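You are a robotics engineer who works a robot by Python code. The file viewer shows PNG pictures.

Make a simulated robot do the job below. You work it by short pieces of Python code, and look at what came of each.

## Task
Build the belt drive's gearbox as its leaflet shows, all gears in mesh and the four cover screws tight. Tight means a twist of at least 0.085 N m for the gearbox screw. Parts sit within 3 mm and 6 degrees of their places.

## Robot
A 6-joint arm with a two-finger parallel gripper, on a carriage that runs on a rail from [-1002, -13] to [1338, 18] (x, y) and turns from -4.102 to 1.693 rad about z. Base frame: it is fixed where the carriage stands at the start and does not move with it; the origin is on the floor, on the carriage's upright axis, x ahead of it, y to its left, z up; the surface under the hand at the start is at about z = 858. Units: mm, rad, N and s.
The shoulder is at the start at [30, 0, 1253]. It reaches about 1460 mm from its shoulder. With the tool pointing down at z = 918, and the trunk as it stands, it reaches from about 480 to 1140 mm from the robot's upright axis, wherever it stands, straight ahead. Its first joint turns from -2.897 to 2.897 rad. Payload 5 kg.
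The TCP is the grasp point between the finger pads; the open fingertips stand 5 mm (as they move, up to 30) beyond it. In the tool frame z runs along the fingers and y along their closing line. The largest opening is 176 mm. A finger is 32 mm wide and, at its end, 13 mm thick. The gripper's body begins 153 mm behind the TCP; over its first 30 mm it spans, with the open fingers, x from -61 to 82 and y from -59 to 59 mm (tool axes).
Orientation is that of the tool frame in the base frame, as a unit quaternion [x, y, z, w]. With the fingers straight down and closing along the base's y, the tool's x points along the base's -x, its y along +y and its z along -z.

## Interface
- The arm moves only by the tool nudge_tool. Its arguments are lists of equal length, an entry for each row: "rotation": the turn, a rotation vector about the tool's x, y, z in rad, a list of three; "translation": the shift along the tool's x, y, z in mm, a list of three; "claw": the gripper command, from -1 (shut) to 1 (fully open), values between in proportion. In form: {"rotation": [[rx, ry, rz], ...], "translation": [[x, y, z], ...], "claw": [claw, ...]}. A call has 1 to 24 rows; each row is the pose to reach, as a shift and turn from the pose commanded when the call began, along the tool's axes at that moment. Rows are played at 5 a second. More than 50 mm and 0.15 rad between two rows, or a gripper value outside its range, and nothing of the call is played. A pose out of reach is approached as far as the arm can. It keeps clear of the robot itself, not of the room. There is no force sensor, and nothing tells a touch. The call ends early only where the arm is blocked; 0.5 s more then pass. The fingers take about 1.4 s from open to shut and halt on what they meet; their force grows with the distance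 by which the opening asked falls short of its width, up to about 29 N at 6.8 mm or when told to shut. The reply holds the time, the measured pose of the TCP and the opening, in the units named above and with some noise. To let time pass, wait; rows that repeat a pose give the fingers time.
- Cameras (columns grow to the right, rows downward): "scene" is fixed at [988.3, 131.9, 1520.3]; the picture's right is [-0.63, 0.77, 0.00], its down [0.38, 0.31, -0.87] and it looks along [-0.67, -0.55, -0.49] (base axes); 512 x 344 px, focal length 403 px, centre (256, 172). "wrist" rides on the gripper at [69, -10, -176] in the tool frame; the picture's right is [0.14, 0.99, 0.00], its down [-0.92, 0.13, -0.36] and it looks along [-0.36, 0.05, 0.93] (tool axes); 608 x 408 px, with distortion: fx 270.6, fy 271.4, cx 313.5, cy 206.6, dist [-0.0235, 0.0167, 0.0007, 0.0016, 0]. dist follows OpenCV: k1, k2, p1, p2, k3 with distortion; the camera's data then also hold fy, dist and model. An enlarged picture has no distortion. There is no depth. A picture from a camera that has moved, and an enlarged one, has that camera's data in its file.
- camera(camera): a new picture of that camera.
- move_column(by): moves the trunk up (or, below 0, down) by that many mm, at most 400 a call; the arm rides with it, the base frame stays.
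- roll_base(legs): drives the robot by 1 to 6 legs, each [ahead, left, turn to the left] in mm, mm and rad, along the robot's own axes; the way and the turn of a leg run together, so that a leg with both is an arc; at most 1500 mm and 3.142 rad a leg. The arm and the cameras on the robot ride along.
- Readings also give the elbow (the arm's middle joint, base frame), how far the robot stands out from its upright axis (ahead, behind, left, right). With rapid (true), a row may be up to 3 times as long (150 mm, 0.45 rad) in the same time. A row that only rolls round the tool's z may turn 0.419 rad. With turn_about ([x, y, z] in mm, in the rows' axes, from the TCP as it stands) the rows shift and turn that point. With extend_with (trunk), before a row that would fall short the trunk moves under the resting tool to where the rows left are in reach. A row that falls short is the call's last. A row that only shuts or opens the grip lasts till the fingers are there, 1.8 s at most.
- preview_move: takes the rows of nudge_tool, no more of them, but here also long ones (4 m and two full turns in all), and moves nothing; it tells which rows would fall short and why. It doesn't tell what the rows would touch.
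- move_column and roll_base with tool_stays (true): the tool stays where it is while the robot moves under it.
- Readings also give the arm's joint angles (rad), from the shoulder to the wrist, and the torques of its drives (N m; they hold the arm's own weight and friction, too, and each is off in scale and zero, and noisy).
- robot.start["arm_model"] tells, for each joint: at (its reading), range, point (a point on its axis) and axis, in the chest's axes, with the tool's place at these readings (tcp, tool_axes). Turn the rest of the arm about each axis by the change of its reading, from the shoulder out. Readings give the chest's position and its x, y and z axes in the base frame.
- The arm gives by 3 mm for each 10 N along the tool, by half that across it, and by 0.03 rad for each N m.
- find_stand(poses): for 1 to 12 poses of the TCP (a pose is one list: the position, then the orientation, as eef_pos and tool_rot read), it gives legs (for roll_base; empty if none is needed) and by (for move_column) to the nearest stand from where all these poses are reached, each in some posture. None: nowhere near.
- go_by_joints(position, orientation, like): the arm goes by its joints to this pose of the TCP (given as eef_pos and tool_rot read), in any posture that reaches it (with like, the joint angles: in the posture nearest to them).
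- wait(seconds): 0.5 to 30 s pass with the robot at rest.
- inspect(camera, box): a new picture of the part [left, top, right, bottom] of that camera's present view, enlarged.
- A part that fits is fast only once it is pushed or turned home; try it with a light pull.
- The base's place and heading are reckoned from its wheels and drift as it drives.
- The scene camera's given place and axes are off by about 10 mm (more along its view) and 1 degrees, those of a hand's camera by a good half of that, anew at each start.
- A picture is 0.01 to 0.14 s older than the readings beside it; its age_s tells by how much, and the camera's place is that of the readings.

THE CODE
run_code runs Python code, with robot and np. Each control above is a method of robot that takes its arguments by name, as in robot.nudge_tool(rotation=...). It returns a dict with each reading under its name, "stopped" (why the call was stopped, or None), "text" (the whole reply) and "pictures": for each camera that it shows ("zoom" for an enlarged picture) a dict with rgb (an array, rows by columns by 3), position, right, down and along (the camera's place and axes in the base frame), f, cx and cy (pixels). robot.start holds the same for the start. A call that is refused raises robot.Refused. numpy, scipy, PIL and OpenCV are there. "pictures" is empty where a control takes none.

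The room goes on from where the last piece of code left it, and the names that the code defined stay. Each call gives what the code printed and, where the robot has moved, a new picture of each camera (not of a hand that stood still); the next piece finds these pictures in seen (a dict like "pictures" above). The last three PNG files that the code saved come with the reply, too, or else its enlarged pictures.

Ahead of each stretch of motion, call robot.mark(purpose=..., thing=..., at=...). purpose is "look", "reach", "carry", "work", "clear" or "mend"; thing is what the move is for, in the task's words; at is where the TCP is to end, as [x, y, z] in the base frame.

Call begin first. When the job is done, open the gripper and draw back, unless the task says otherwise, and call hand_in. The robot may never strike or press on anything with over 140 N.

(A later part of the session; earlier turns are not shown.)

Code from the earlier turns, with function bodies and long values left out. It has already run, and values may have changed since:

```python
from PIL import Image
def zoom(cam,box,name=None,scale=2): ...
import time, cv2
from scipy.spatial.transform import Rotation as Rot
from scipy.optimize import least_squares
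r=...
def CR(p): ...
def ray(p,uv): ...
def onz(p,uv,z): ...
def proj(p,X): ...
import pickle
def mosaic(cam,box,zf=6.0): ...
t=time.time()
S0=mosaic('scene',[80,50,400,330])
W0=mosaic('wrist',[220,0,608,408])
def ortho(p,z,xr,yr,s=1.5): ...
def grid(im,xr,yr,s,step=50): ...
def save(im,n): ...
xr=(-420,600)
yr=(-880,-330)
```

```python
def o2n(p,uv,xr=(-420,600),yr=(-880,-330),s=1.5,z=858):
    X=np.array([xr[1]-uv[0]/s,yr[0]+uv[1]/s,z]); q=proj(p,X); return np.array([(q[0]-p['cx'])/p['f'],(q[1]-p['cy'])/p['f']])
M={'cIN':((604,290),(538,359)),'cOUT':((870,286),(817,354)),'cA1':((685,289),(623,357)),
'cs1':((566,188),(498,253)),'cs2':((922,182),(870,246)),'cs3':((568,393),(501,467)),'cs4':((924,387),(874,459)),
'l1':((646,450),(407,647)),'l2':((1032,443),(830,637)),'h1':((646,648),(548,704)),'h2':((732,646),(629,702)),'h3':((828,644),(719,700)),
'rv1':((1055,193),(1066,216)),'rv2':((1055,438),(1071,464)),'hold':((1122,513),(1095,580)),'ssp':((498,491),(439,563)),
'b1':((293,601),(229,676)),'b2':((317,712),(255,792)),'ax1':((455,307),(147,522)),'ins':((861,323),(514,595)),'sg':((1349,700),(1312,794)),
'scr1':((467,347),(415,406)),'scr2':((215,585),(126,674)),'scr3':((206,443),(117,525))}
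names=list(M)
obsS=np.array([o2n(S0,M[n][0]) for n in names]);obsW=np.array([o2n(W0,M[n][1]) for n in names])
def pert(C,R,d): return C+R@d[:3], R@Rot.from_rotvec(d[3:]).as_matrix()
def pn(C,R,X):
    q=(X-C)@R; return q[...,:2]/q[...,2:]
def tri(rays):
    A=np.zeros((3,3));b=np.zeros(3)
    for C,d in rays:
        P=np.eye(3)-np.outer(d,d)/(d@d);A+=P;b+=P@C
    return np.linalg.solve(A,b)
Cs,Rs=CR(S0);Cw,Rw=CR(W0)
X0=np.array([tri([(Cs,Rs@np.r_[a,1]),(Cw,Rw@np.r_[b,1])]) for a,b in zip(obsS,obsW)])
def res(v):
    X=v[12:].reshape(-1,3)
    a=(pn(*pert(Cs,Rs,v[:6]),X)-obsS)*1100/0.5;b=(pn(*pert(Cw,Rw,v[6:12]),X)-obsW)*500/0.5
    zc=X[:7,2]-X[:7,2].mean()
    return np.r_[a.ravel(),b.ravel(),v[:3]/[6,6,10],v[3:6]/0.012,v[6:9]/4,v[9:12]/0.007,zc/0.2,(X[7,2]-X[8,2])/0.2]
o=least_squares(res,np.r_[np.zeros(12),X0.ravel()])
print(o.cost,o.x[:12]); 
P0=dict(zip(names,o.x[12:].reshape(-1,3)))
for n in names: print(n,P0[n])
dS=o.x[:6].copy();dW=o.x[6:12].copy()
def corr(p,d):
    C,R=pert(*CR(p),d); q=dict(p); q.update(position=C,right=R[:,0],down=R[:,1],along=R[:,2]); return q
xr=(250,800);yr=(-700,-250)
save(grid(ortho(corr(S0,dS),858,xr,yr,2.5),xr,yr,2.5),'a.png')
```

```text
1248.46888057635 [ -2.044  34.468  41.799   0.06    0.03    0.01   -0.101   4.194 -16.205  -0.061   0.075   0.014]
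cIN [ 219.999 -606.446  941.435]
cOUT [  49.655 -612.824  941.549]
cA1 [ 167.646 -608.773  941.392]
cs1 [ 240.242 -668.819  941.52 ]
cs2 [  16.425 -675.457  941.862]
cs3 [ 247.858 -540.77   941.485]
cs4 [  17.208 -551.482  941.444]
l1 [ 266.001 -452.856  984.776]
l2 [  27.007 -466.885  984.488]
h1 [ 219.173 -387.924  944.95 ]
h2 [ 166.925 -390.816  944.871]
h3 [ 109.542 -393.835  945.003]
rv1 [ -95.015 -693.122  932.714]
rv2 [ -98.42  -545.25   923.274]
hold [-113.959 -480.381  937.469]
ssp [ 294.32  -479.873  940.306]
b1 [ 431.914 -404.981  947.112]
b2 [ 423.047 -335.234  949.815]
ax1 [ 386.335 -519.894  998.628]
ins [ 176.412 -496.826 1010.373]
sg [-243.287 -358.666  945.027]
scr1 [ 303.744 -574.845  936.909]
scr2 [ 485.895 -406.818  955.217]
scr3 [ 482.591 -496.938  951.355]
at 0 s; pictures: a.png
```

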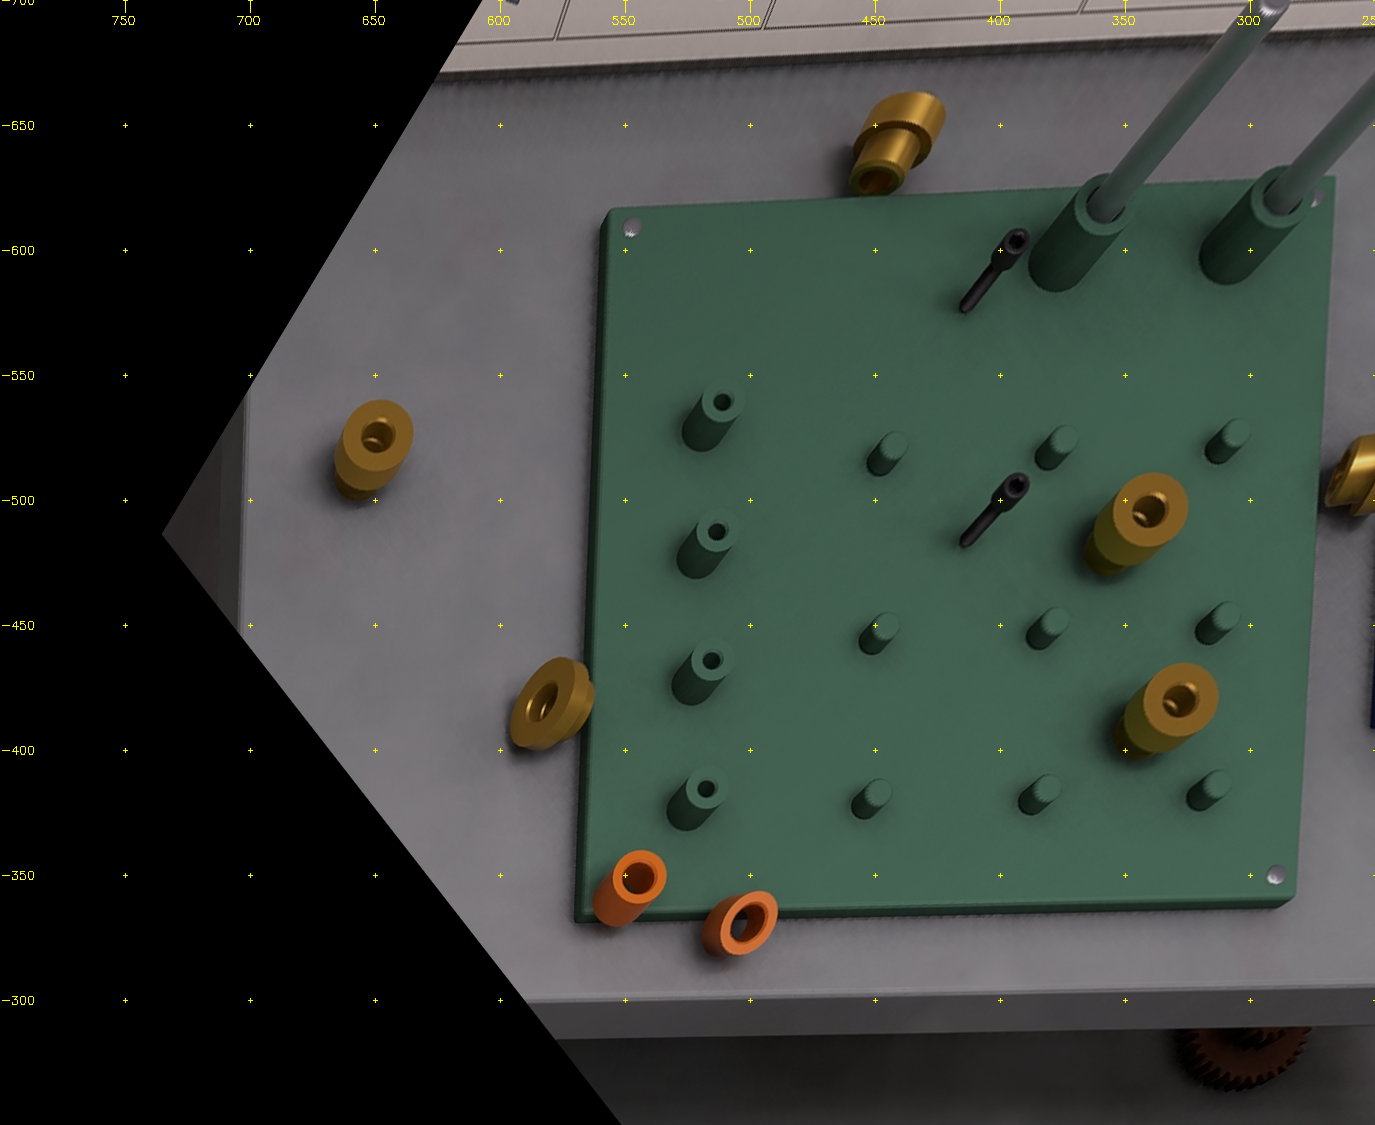

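```python
M.pop('h1');M['h2']=((646,648),(629,702));M['h3']=((732,646),(719,700));M['h4']=((828,644),(817,698))
names=list(M)
obsS=np.array([o2n(S0,M[n][0]) for n in names]);obsW=np.array([o2n(W0,M[n][1]) for n in names])
X0=np.array([tri([(Cs,Rs@np.r_[a,1]),(Cw,Rw@np.r_[b,1])]) for a,b in zip(obsS,obsW)])
o=least_squares(res,np.r_[np.zeros(12),X0.ravel()],loss='soft_l1')
print(o.cost,o.x[:12]); 
P0=dict(zip(names,o.x[12:].reshape(-1,3)))
N=len(names)
for i,n in enumerate(names): print(n,P0[n],o.fun[2*i:2*i+2],o.fun[2*N+2*i:2*N+2*i+2])
dS=o.x[:6].copy();dW=o.x[6:12].copy()
xr=(250,800);yr=(-700,-250)
save(grid(ortho(corr(S0,dS),858,xr,yr,2.5),xr,yr,2.5),'a.png')
z=zoom('scene',[240,215,380,309],'b.png')
z=zoom('scene',[300,115,385,172],'c.png')
```

```text
6.873154408474542 [ 7.497 -8.774 -7.195 -0.002  0.005  0.002 -1.797  0.371  3.631  0.002 -0.009  0.009]
cIN [ 215.214 -649.642  887.459] [-0.226 -0.042] [ 0.168 -0.128]
cOUT [  43.381 -650.92   887.451] [0.316 0.009] [-0.184  0.123]
cA1 [ 162.834 -650.215  887.45 ] [-0.4   -0.215] [ 0.308 -0.132]
cs1 [ 239.528 -715.405  887.457] [-0.025  0.006] [ 0.016 -0.022]
cs2 [  10.046 -717.294  887.467] [0.463 0.357] [-0.293  0.09 ]
cs3 [ 238.507 -583.388  887.447] [-0.116 -0.131] [ 0.122 -0.007]
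cs4 [   8.777 -585.736  887.455] [0.064 0.003] [-0.039  0.021]
l1 [ 247.644 -495.218  935.524] [-0.079 -0.217] [0.115 0.076]
l2 [  17.858 -497.902  935.546] [-0.599  0.332] [ 0.265 -0.234]
h2 [ 170.827 -430.628  873.158] [0.398 0.002] [-0.324  0.155]
h3 [ 113.696 -431.356  873.124] [ 1.156 -0.046] [-0.715  0.293]
rv1 [-110.615 -738.201  866.384] [-0.171 -0.032] [ 0.087 -0.047]
rv2 [-112.091 -576.84   865.059] [-0.884  0.065] [ 0.382 -0.172]
hold [-126.63  -508.114  883.015] [ 0.323 -0.075] [-0.161  0.071]
ssp [ 280.283 -523.754  884.081] [-0.031 -0.009] [ 0.029 -0.016]
b1 [ 412.382 -454.564  882.646] [-0.237 -0.071] [ 0.273 -0.149]
b2 [ 396.81  -382.4    882.442] [-0.206 -0.036] [ 0.239 -0.125]
ax1 [ 373.057 -567.667  946.42 ] [0.304 0.151] [-0.29   0.169]
ins [ 163.17  -534.137  965.779] [-0.094 -0.018] [ 0.064 -0.034]
sg [-257.43  -379.296  891.232] [-0.235  0.154] [ 0.098 -0.034]
scr1 [ 297.232 -620.828  881.314] [-0.514 -0.216] [ 0.461 -0.254]
scr2 [ 467.873 -459.601  888.584] [0.008 0.003] [-0.01   0.006]
scr3 [ 473.338 -550.984  888.554] [0.258 0.133] [-0.308  0.18 ]
h4 [  51.069 -432.041  873.61 ] [ 0.858 -0.089] [-0.515  0.219]
at 0 s; pictures: a.png, b.png, c.png
```

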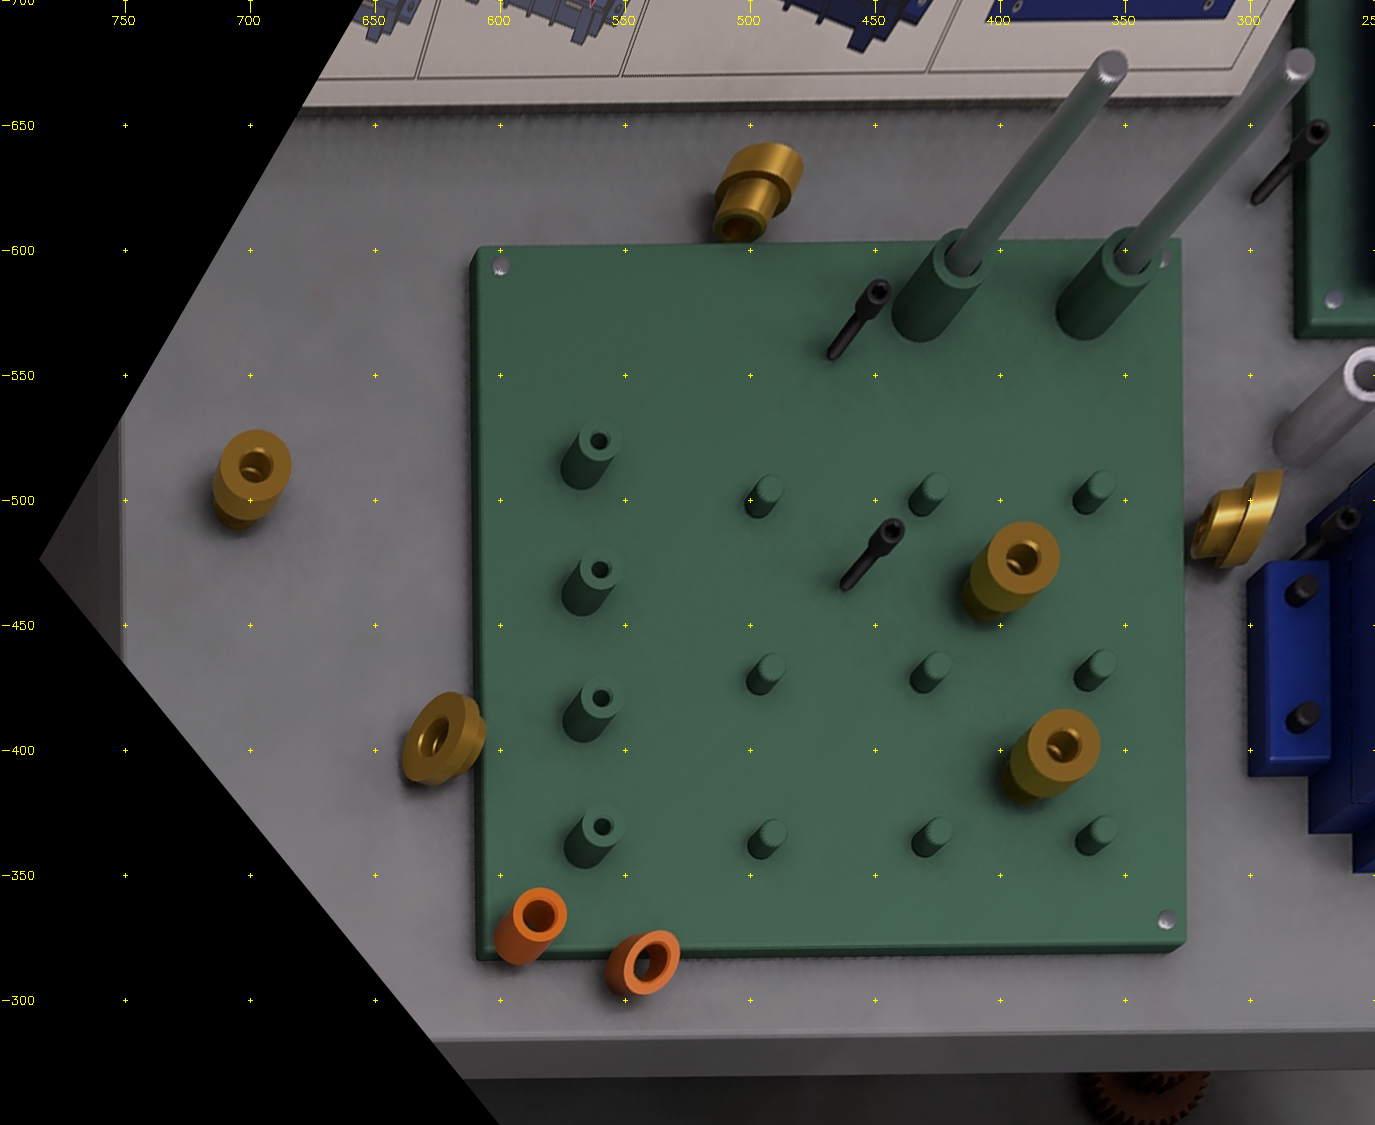

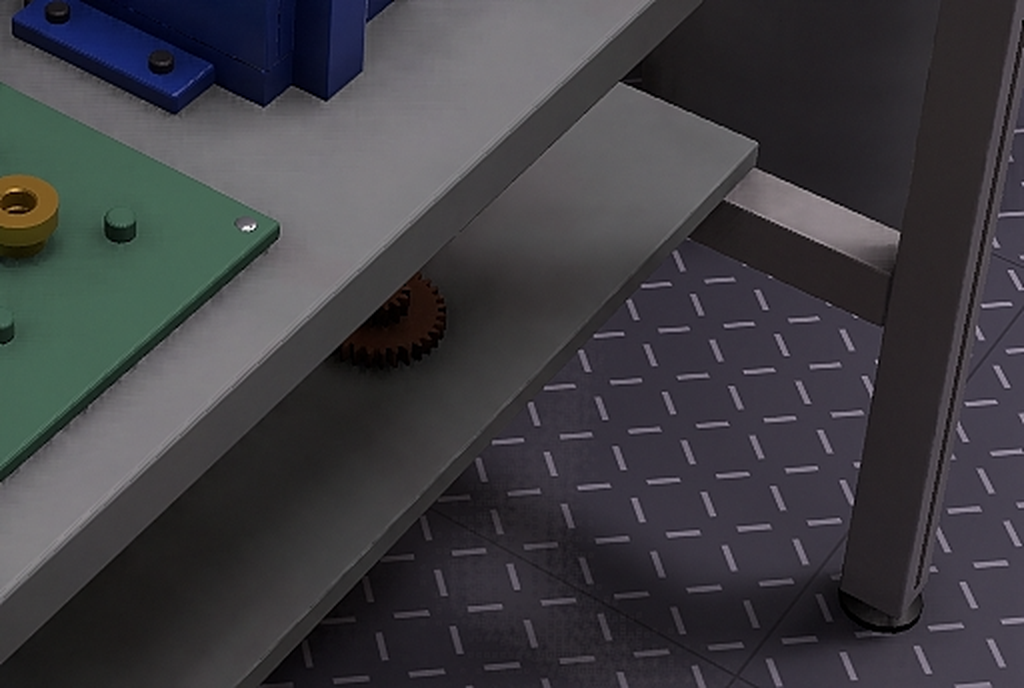

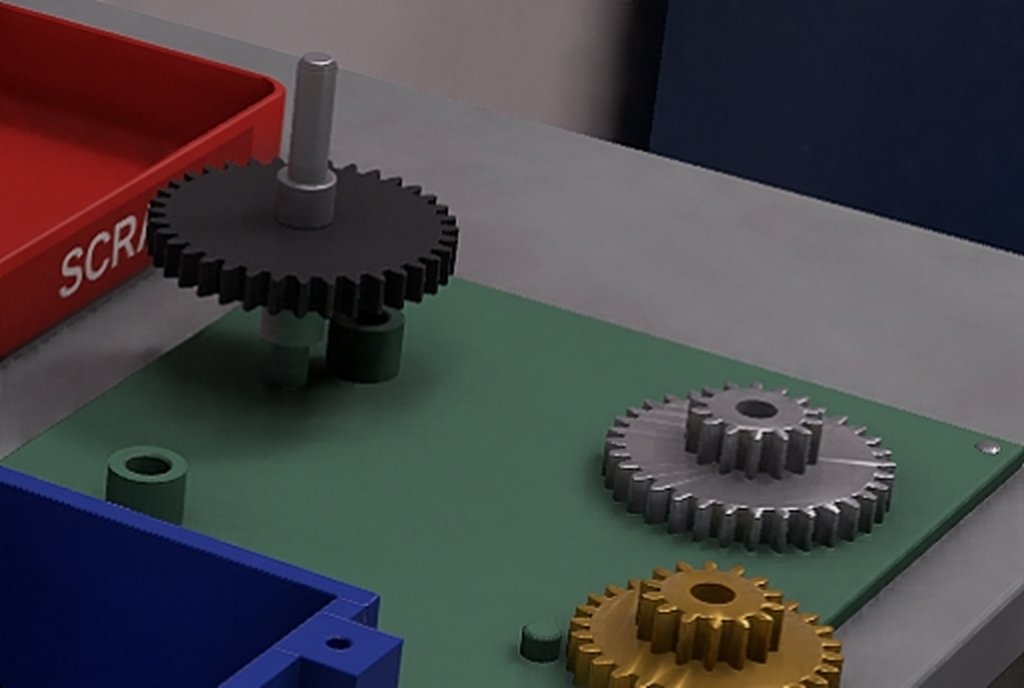

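```python
def crop(p,X,half,name=None,sc=None,gain=1.0):
    u,v=proj(p,X); u=int(u);v=int(v)
    im=np.array(Image.fromarray(p['rgb']).crop((u-half,v-half,u+half,v+half)))
    sc=sc or 500/(2*half)
    im=cv2.resize(im,None,fx=sc,fy=sc,interpolation=cv2.INTER_CUBIC)
    if gain!=1: im=(255*(im/255.)**(1/gain)).astype(np.uint8)
    if name: save(im,name)
    return im
z=zoom('scene',[272,245,314,273]); save((255*(cv2.resize(z['rgb'],None,fx=2,fy=2,interpolation=cv2.INTER_CUBIC)/255.)**0.5).astype(np.uint8),'a.png')
S=corr(S0,dS);W=corr(W0,dW)
save(np.hstack([crop(S,[-257,-379,880],90,gain=1.3),crop(S,[-145,-338,880],90,gain=1.3),crop(W,[-145,-338,880],200)]),'b.png')
z1=zoom('scene',[48,168,90,196]);z2=zoom('scene',[62,198,118,236])
save(np.hstack([cv2.resize(z1['rgb'],(768,516)),cv2.resize(z2['rgb'],(768,516))]),'c.png')
```

```text
at 0 s; pictures: a.png, b.png, c.png
```

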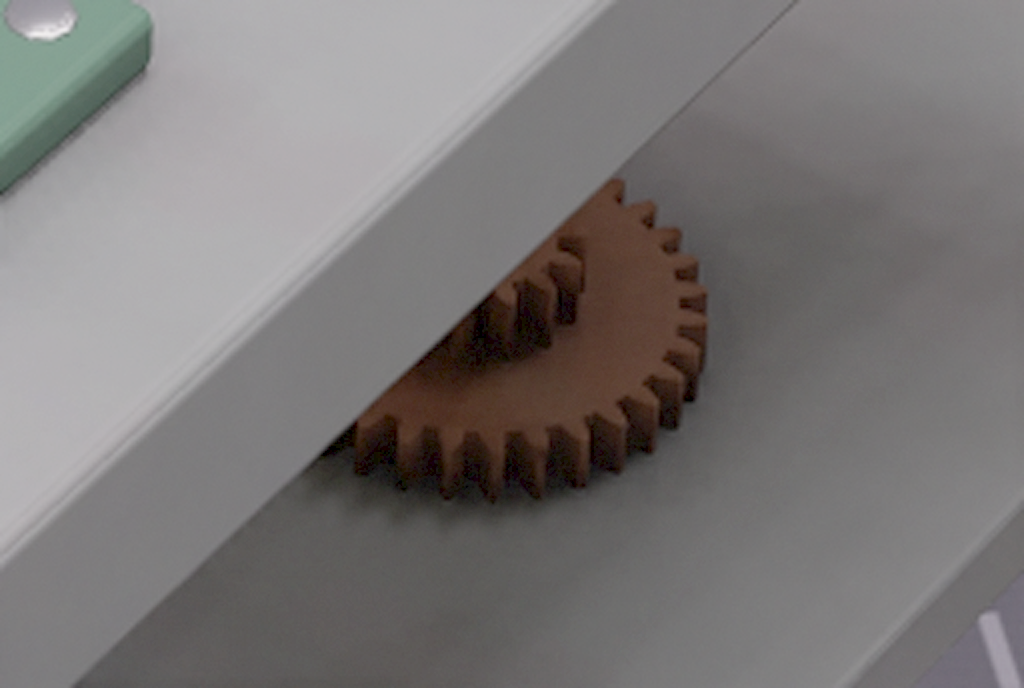

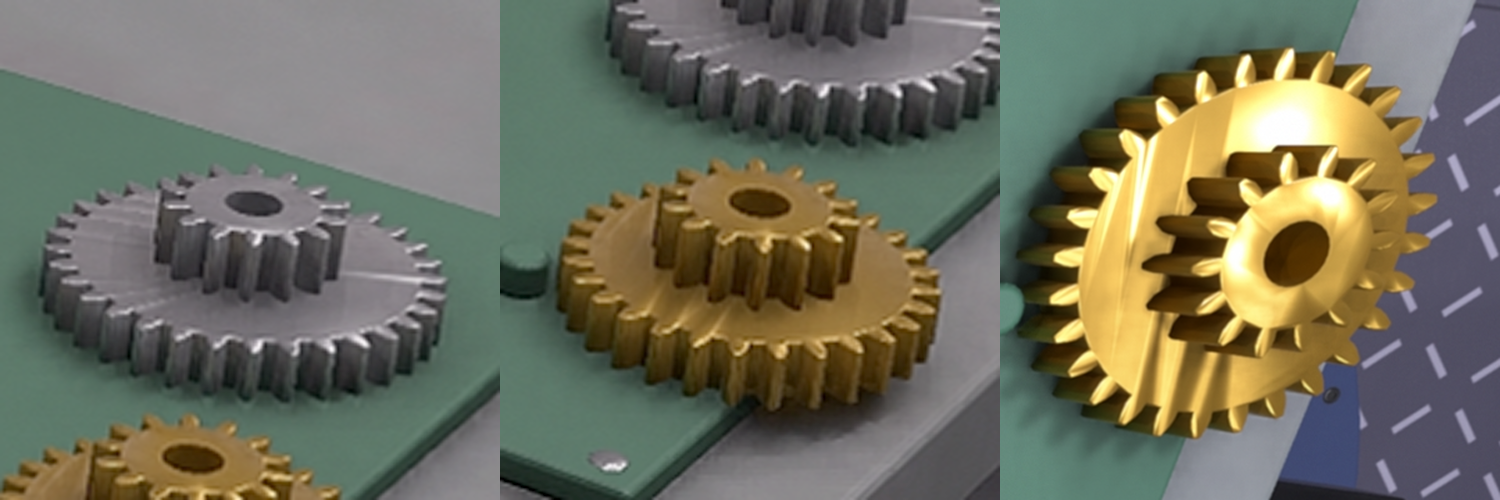

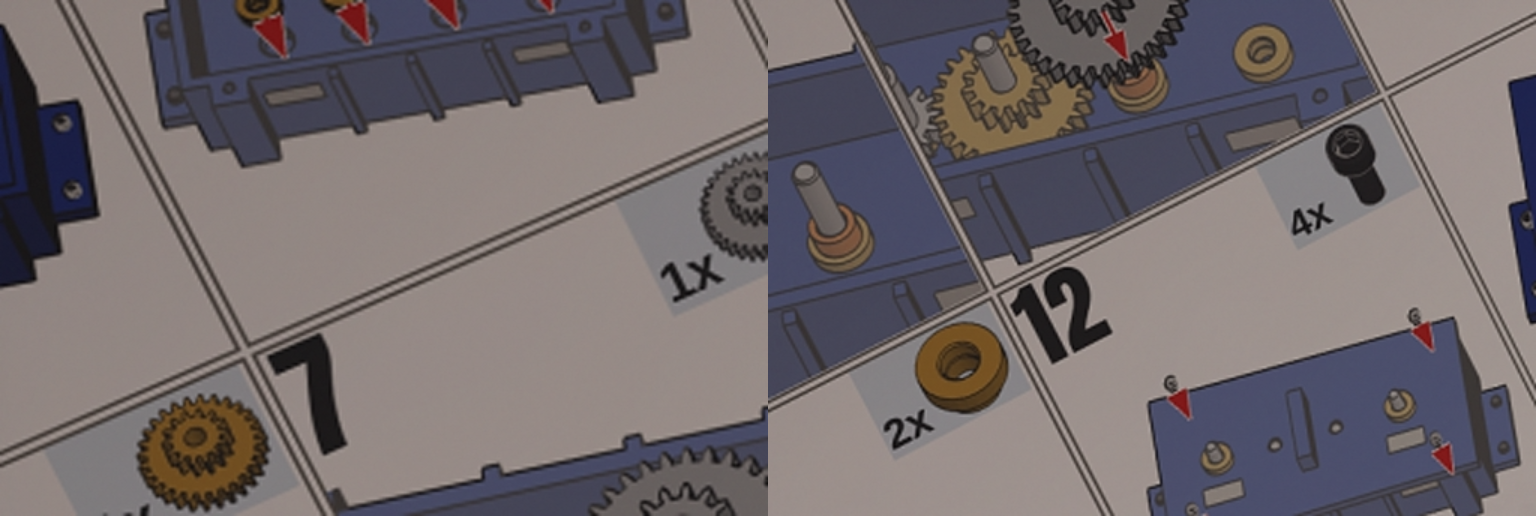

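```python
z=zoom('scene',[205,0,345,94],'a.png')
def Rdown(yaw,tilt=0):
    # yaw 0: camera on the -X side, closing along Y
    return Rot.from_euler('z',yaw,degrees=True)*Rot.from_quat([0,1,0,0])*Rot.from_euler('y',tilt,degrees=True)
def pose(p,R): return [float(a) for a in p]+[float(a) for a in R.as_quat()]
for nm,p in dict(h1=[223,-430,900],h2=[171,-430,900],h4=[51,-432,900],b2=[397,-382,900],bf=[705,-495,890],gold=[-145,-338,900],silv=[-257,-379,900],out=[-245,-520,970],lug=[18,-365,1060],key=[-95,-655,1000]).items():
    r=robot.find_stand(poses=[pose(p,Rdown(0))]); print(nm,r['text'])
```

```text
h1 legs: []
by: 0.0
h2 legs: []
by: 0.0
h4 legs: []
by: -100.0
b2 legs: []
by: 0.0
bf legs: []
by: 0.0
gold legs: [[137.1, 1.8, 0.0]]
by: 0.0
silv legs: []
by: 0.0
out legs: []
by: 0.0
lug legs: []
by: -200.0
key legs: []
by: 0.0
at 0 s; pictures: scene, wrist, a.png
```

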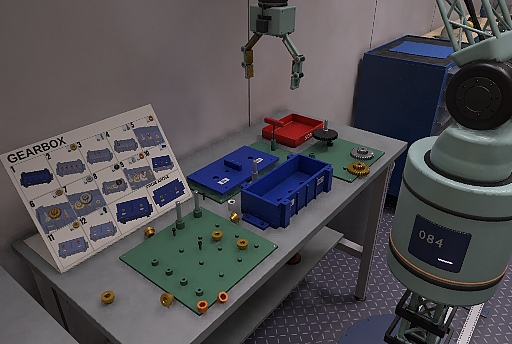

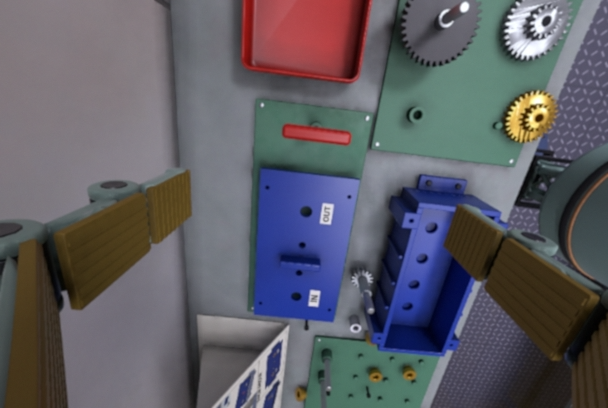

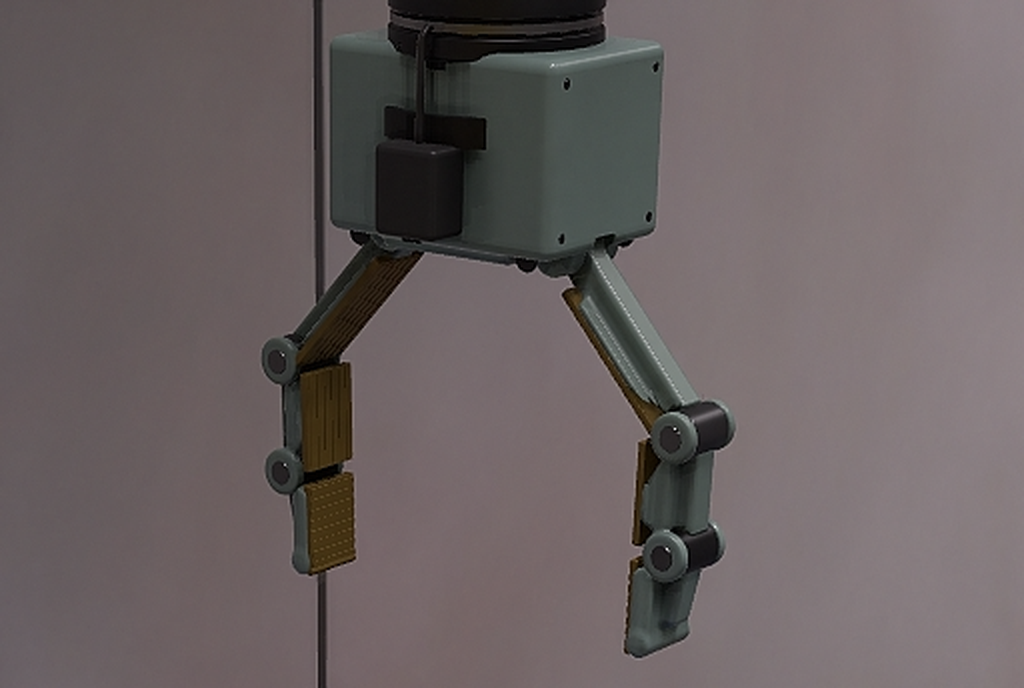

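```python
Pc=np.array(robot.start['eef_pos'],float);Rc=Rdown(0)
def rel(P,R,P0=None,R0=None):
    P0=Pc if P0 is None else P0;R0=Rc if R0 is None else R0
    return [float(a) for a in R0.inv().apply(np.array(P,float)-P0)],[float(a) for a in (R0.inv()*R).as_rotvec()]
def prev(ws):
    t=[rel(P,R) for P,R in ws]
    return robot.preview_move(rotation=[a[1] for a in t],translation=[a[0] for a in t],claw=[1]*len(t))['text']
for p in [[51,-432,900],[51,-432,1000],[-145,-338,900],[18,-365,1060],[18,-365,960],[595,-325,900],[-257,-379,900]]:
    print(p,prev([(p,Rdown(0))]))
for ps in [[[705,-495,890],[51,-432,900],[51,-432,1000],[397,-382,900],[223,-430,1000]],
  [[-145,-338,900],[-257,-379,900],[-145,-338,1020],[-257,-379,1020],[-245,-520,970],[18,-365,1080],[18,-365,960],[247,-365,1080],[595,-325,890],[51,-432,900],[500,-620,890]],
  [[705,-495,890],[-145,-338,900],[-257,-379,900],[-145,-338,1020],[-245,-520,970],[18,-365,1080],[18,-365,960],[247,-365,1080],[595,-325,890],[51,-432,900],[500,-620,890]]]:
    print(robot.find_stand(poses=[pose(p,Rdown(0)) for p in ps])['text'])
```

```text
[51, -432, 900] would fall short: row 1 (row 1: joint 3 at its end (1 is at the shoulder); short by 11.0 mm and 0.0 rad; the last pose is in reach with the trunk moved by -100.0 mm; with extend_with the robot looks for a place from which the rows are in reach)
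[51, -432, 1000] every row is in reach
[-145, -338, 900] would fall short: row 1 (row 1: joint 3 at its end (1 is at the shoulder); short by 88.0 mm and 0.0 rad; no clear posture reaches the last pose from here; it does with the tool turned by [0.262, 0.0, 0.0] rad about the base axes; with extend_with the robot looks for a place from which the rows are in reach)
[18, -365, 1060] would fall short: row 1 (row 1: joint 3 at its end (1 is at the shoulder); short by 51.0 mm and 0.0 rad; the last pose is in reach with the trunk moved by -150.0 mm; with extend_with the robot looks for a place from which the rows are in reach)
[18, -365, 960] would fall short: row 1 (row 1: joint 3 at its end (1 is at the shoulder); short by 79.0 mm and 0.0 rad; no clear posture reaches the last pose from here; it does with the tool turned by [0.262, 0.0, 0.0] rad about the base axes; with extend_with the robot looks for a place from which the rows are in reach)
[595, -325, 900] every row is in reach
[-257, -379, 900] every row is in reach
legs: []
by: -100.0
legs: [[209.1, 2.8, 0.0]]
by: -100.0
legs: [[209.1, 2.8, 0.0]]
by: -100.0
at 0 s; pictures: scene, wrist
```

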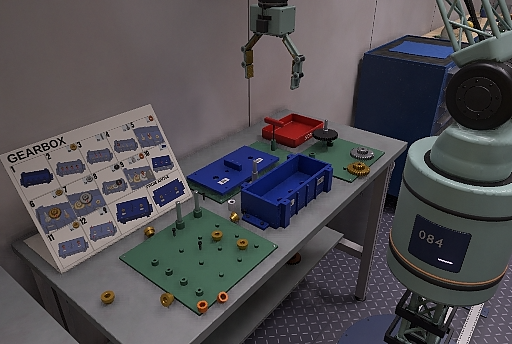

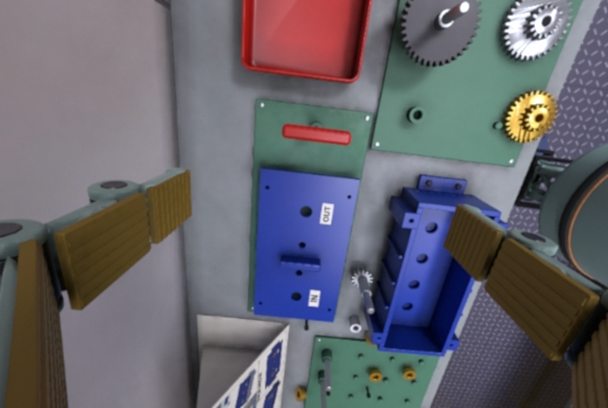

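```python
AM=robot.start['arm_model']
q0=np.array(AM['at']);JP=np.array(AM['point']);JA=np.array(AM['axis']);JR=np.array(AM['range'])
T0p=np.array(AM['tcp']);T0R=np.array(AM['tool_axes']).T
def fk(q,chest):
    p=T0p.copy();R=T0R.copy();pts=JP.copy()
    for i in range(6,-1,-1):
        if i==2: continue
        Q=Rot.from_rotvec(JA[i]/np.linalg.norm(JA[i])*(q[i]-q0[i])).as_matrix()
        p=Q@(p-JP[i])+JP[i];R=Q@R;pts[i+1:]=(pts[i+1:]-JP[i])@Q.T+JP[i]
    return p+chest,R,pts+chest
idx=[0,1,3,4,5,6]
def ik(P,R,chest,qi=None):
    qi=(q0 if qi is None else np.array(qi,float)).copy()
    def f(v):
        q=qi.copy();q[idx]=v;p,Rm,_=fk(q,chest)
        return np.r_[p-P,300*Rot.from_matrix(Rm@R.as_matrix().T).as_rotvec()]
    o=least_squares(f,qi[idx]);q=qi.copy();q[idx]=o.x
    return q,o.cost
def marg(q): return np.minimum(q-JR[:,0],JR[:,1]-q)[idx]
tests=dict(h1=[223,-430,895],h2=[171,-430,895],h3=[114,-431,895],h4=[51,-432,895],b2=[397,-382,895],bf=[705,-495,890],gold=[-145,-338,905],silv=[-257,-379,905],lugO=[18,-365,965],lugI=[247,-363,965],sp=[590,-325,895],hi=[130,-430,1100],key=[247,-363,1120])
for bx,dz in[(100,-200),(100,-220),(70,-220),(130,-220)]:
    ch=np.array([bx,1,1252.4+dz]);print(bx,dz,{k:round(float(marg(ik(np.array(p),Rdown(0),ch)[0])[2]),2) for k,p in tests.items()})
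for k,p in tests.items():
    q,c=ik(np.array(p),Rdown(0),np.array([100,1,1042.4]));print(k,q,fk(q,np.array([100,1,1042.4]))[2][3])
```

```text
100 -200 {'h1': 0.07, 'h2': 0.06, 'h3': 0.06, 'h4': 0.07, 'b2': 0.13, 'bf': 0.76, 'gold': 0.07, 'silv': 0.29, 'lugO': 0.03, 'lugI': 0.03, 'sp': 0.32, 'hi': 0.29, 'key': 0.24}
100 -220 {'h1': 0.09, 'h2': 0.08, 'h3': 0.07, 'h4': 0.09, 'b2': 0.14, 'bf': 0.77, 'gold': 0.09, 'silv': 0.3, 'lugO': 0.06, 'lugI': 0.06, 'sp': 0.34, 'hi': 0.32, 'key': 0.28}
70 -220 {'h1': 0.11, 'h2': 0.08, 'h3': 0.07, 'h4': 0.08, 'b2': 0.18, 'bf': 0.83, 'gold': 0.06, 'silv': 0.26, 'lugO': 0.04, 'lugI': 0.07, 'sp': 0.39, 'hi': 0.32, 'key': 0.29}
130 -220 {'h1': 0.08, 'h2': 0.07, 'h3': 0.08, 'h4': 0.1, 'b2': 0.11, 'bf': 0.72, 'gold': 0.13, 'silv': 0.35, 'lugO': 0.07, 'lugI': 0.04, 'sp': 0.29, 'hi': 0.32, 'key': 0.26}
h1 [ 1.358  0.293  0.     2.483 -0.     0.365 -1.358] [ 178.666 -224.525 1651.32 ]
h2 [ 1.476  0.286  0.     2.499 -0.     0.357 -1.476] [ 151.421 -224.175 1653.016]
h3 [ 1.608  0.285  0.     2.5   -0.     0.357 -1.608] [ 121.641 -224.668 1653.152]
h4 [ 1.751  0.292  0.     2.485 -0.     0.365 -1.751] [  88.665 -225.538 1651.486]
b2 [ 0.962  0.317  0.     2.432 -0.     0.392 -0.962] [ 270.36  -200.327 1645.542]
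bf [ 0.712  0.619  0.     1.797 -0.     0.725 -0.712] [ 443.232 -269.183 1545.293]
gold [ 2.252  0.27   0.     2.483 -0.     0.388 -2.252] [  -6.555 -167.32  1656.432]
silv [ 2.365  0.374  0.     2.272 -0.     0.495 -2.365] [ -69.276 -194.657 1630.636]
lugO [ 1.868  0.101  0.     2.521 -0.     0.519 -1.868] [  97.736 -104.408 1684.165]
lugI [ 1.26   0.1    0.     2.522 -0.     0.519 -1.26 ] [ 163.628 -103.633 1684.222]
sp [ 0.616  0.41   0.     2.235 -0.     0.496 -0.616] [ 374.894 -172.542 1620.262]
hi [ 1.571 -0.014  0.     2.261 -0.     0.894 -1.571] [ 129.99   -35.003 1692.568]
key [ 1.26  -0.107  0.     2.306 -0.     0.942 -1.26 ] [ 122.402   24.594 1693.092]
at 0 s; pictures: none, as the robot has not moved
```

```python
from scipy.spatial.transform import Slerp
LOG=[]
last=robot.start; Wc=176.0
def claw(w): return float(np.clip(2*w/176.0-1,-1,1))
def show(r):
    P=np.array(r['eef_pos']);R=Rot.from_quat(r['tool_rot'])
    print('t',r['time_s'],'pos',P,'err',P-Pc,'roterr',(R*Rc.inv()).as_rotvec(),'w',r['grip_width'],'chest',r['chest position'],'stop',r['stopped'])
    print('   q',r['joint angles'],'tq',r['joint torques'])
def rows(ws):
    # ws: list of (P,R,w) played as they are
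    global Pc,Rc,Wc,last
    t=[rel(P,R) for P,R,w in ws]
    r=robot.nudge_tool(rotation=[a[1] for a in t],translation=[a[0] for a in t],claw=[claw(w) for _,_,w in ws])
    Pc=np.array(ws[-1][0],float);Rc=ws[-1][1];Wc=ws[-1][2];last=r
    LOG.append((Pc.copy(),Rc,Wc,{k:v for k,v in r.items() if k!='pictures'}))
    if r['stopped'] or 'short' in r['text']: print('!!!',r['text'])
    return r
def plan(wps,v=42,wv=0.13,vend=None,blend=25,start=None):
    # wps: list of (P,R,w); None keeps the former value. Corners are rounded; eases in and out.
    P,R,w=start or (Pc,Rc,Wc);K=[(np.array(P,float),R,w)]
    for a in wps:
        a=list(a)+[None]*(3-len(a))
        K.append((K[-1][0] if a[0] is None else np.array(a[0],float),K[-1][1] if a[1] is None else a[1],K[-1][2] if a[2] is None else a[2]))
    L=np.array([max(np.linalg.norm(b[0]-a[0]),(a[1].inv()*b[1]).magnitude()*v/wv,1e-3) for a,b in zip(K,K[1:])]);s=np.r_[0,np.cumsum(L)]
    Ps=np.array([k[0] for k in K]);sl=Slerp(s,Rot.concatenate([k[1] for k in K]));Ws=np.array([k[2] for k in K],float)
    def at(u):
        p=np.array([np.interp(u,s,Ps[:,i]) for i in range(3)])
        for j in range(1,len(K)-1):
            b=min(blend,L[j-1]/2,L[j]/2)
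            if abs(u-s[j])<b:
                t=(u-s[j]+b)/(2*b);A=Ps[j]+(Ps[j-1]-Ps[j])*b/L[j-1];B=Ps[j]+(Ps[j+1]-Ps[j])*b/L[j]
                p=(1-t)**2*A+2*t*(1-t)*Ps[j]+t*t*B
        return p,sl(float(np.clip(u,0,s[-1]))),float(np.interp(u,s,Ws))
    vend=vend or min(v,10)
    us=np.linspace(0,s[-1],2000);acc=14.
    sp=np.minimum(np.minimum(v,np.sqrt(min(v,14)**2+2*acc*us)),np.sqrt((vend*0.6)**2+2*(acc*0.6)*(s[-1]-us)))
    tt=np.r_[0,np.cumsum(np.diff(us)/sp[1:])];n=max(1,int(np.ceil(tt[-1])))
    return [at(np.interp(tt[-1]*(i+1)/n,tt,us)) for i in range(n)]
def go(wps,quiet=False,**k):
    ws=plan(wps,**k)
    nc=int(np.ceil(len(ws)/24));m=int(np.ceil(len(ws)/nc))
    for i in range(0,len(ws),m):
        r=rows(ws[i:i+m])
        if r['stopped']: break
    if not quiet: show(r)
    return r
def mark(purpose,thing,at): robot.mark(purpose=purpose,thing=thing,at=[float(a) for a in at])
mark('reach','first bushing',[397,-382,905])
r=robot.roll_base(legs=[[100,1.3,0]]);print(r['text'])
Pc=np.array(r['eef_pos'],float);Rc=Rot.from_quat(r['tool_rot'])
r=go([([140,-520,1300],Rdown(0),46)])
r=robot.move_column(by=-220);print(r['text']);last=r
```

```text
time_s: 1.4
eef_pos: [35.7, -647.6, 1125.5]
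tool_rot: [0.001, 1.0, 0.0, 0.001]
grip_width: 175.9
joint angles: [1.703, 0.476, 0.0, 2.026, -0.002, 0.639, -1.703]
joint torques: [5.2, -50.19, 2.6, -18.5, 0.12, -0.15, 0.0]
elbow: [78.3, -335.1, 1807.7]
trunk travel left (down, up): [-220.0, 130.0]
robot x, y, heading: [93.5, 3.7, -0.004]
stands out: [1475.0, 1328.0, 290.0, 769.0]
chest position: [94.4, 1.8, 1253.7]
chest axes: [[1.0, -0.0016, 0.0001], [0.0016, 1.0, 0.0], [-0.0001, 0.0, 1.0]]
t 3.7 pos [ 143.2 -521.1 1301. ] err [ 3.2 -1.1  1. ] roterr [-0.004  0.006  0.   ] w 45.4 chest [94.5, 2.8, 1253.0] stop None
   q [1.532, 0.126, 0.0, 2.119, -0.007, 0.895, -1.531] tq [5.01, -31.5, 2.6, -22.48, 0.05, -0.04, 0.08]
time_s: 6.9
eef_pos: [142.1, -521.0, 1082.1]
tool_rot: [0.0, 1.0, 0.0, -0.001]
grip_width: 45.4
joint angles: [1.536, 0.126, 0.0, 2.117, -0.003, 0.899, -1.534]
joint torques: [4.9, -31.29, 2.76, -22.11, 0.12, -0.18, 0.01]
elbow: [127.0, -123.6, 1673.8]
trunk travel left (down, up): [0.0, 350.0]
robot x, y, heading: [94.0, 3.8, -0.004]
stands out: [1475.0, 1329.0, 290.0, 581.0]
chest position: [94.7, 0.8, 1034.1]
chest axes: [[1.0, -0.0016, 0.0], [0.0016, 1.0, 0.0], [0.0, 0.0, 1.0]]
at 7 s; pictures: scene, wrist
```

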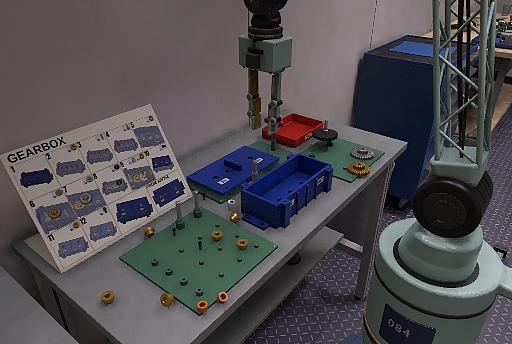

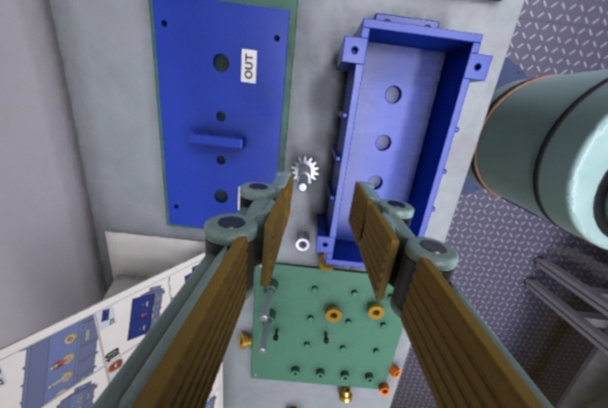

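```python
W1=mosaic('wrist',[140,0,500,408],zf=5); S1=mosaic('scene',[215,30,320,140])
print(W1['position'],W1['right'],W1['down'],W1['along'])
for p,r in[(W0,robot.start),(W1,last)]:
    C,R=CR(p);Rt=Rot.from_quat(r['tool_rot']);print(Rt.inv().apply(C-np.array(r['eef_pos'])),(Rt.inv().as_matrix()@R).T.round(4))
print({k:v for k,v in LOG[-1][3].items() if k!='text'})
p=seen['wrist'];print(p['position'],p['along'].tolist(),W1['along'].tolist())
save(W1['rgb'],'a.png');save(cv2.resize(S1['rgb'],None,fx=1.6,fy=1.6,interpolation=cv2.INTER_CUBIC),'b.png');print(W1['rgb'].shape,S1['rgb'].shape)
```

```text
[  72.  -530.4 1257.4] [-0.138  0.99  -0.001] [0.924 0.129 0.359] [ 0.355  0.049 -0.933]
[  69.649   -9.1   -175.54 ] [[ 0.139  0.99  -0.002]
 [-0.924  0.129 -0.36 ]
 [-0.356  0.052  0.933]]
[  70.45    -9.4   -175.159] [[ 0.138  0.99   0.001]
 [-0.924  0.129 -0.36 ]
 [-0.357  0.049  0.933]]
{'stopped': None, 'time_s': 3.7, 'eef_pos': [143.2, -521.1, 1301.0], 'tool_rot': [0.0, 1.0, -0.002, -0.003], 'grip_width': 45.4, 'joint angles': [1.532, 0.126, 0.0, 2.119, -0.007, 0.895, -1.531], 'joint torques': [5.01, -31.5, 2.6, -22.48, 0.05, -0.04, 0.08], 'elbow': [130.4, -125.0, 1891.9], "joints allow a turn about the tool's z of": [4.538, -1.396], 'trunk travel left (down, up)': [-220.0, 130.0], 'robot x, y, heading': [94.0, 3.8, -0.004], 'stands out': [1475.0, 1329.0, 290.0, 581.0], 'chest position': [94.5, 2.8, 1253.0], 'chest axes': [[1.0, -0.0016, 0.0001], [0.0016, 1.0, 0.0001], [-0.0001, -0.0001, 1.0]]}
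[  72.  -530.4 1257.4] [0.3553, 0.0488, -0.9335] [0.3553, 0.0488, -0.9335]
(2018, 1785, 3) (664, 633, 3)
at 7 s; pictures: b.png
```

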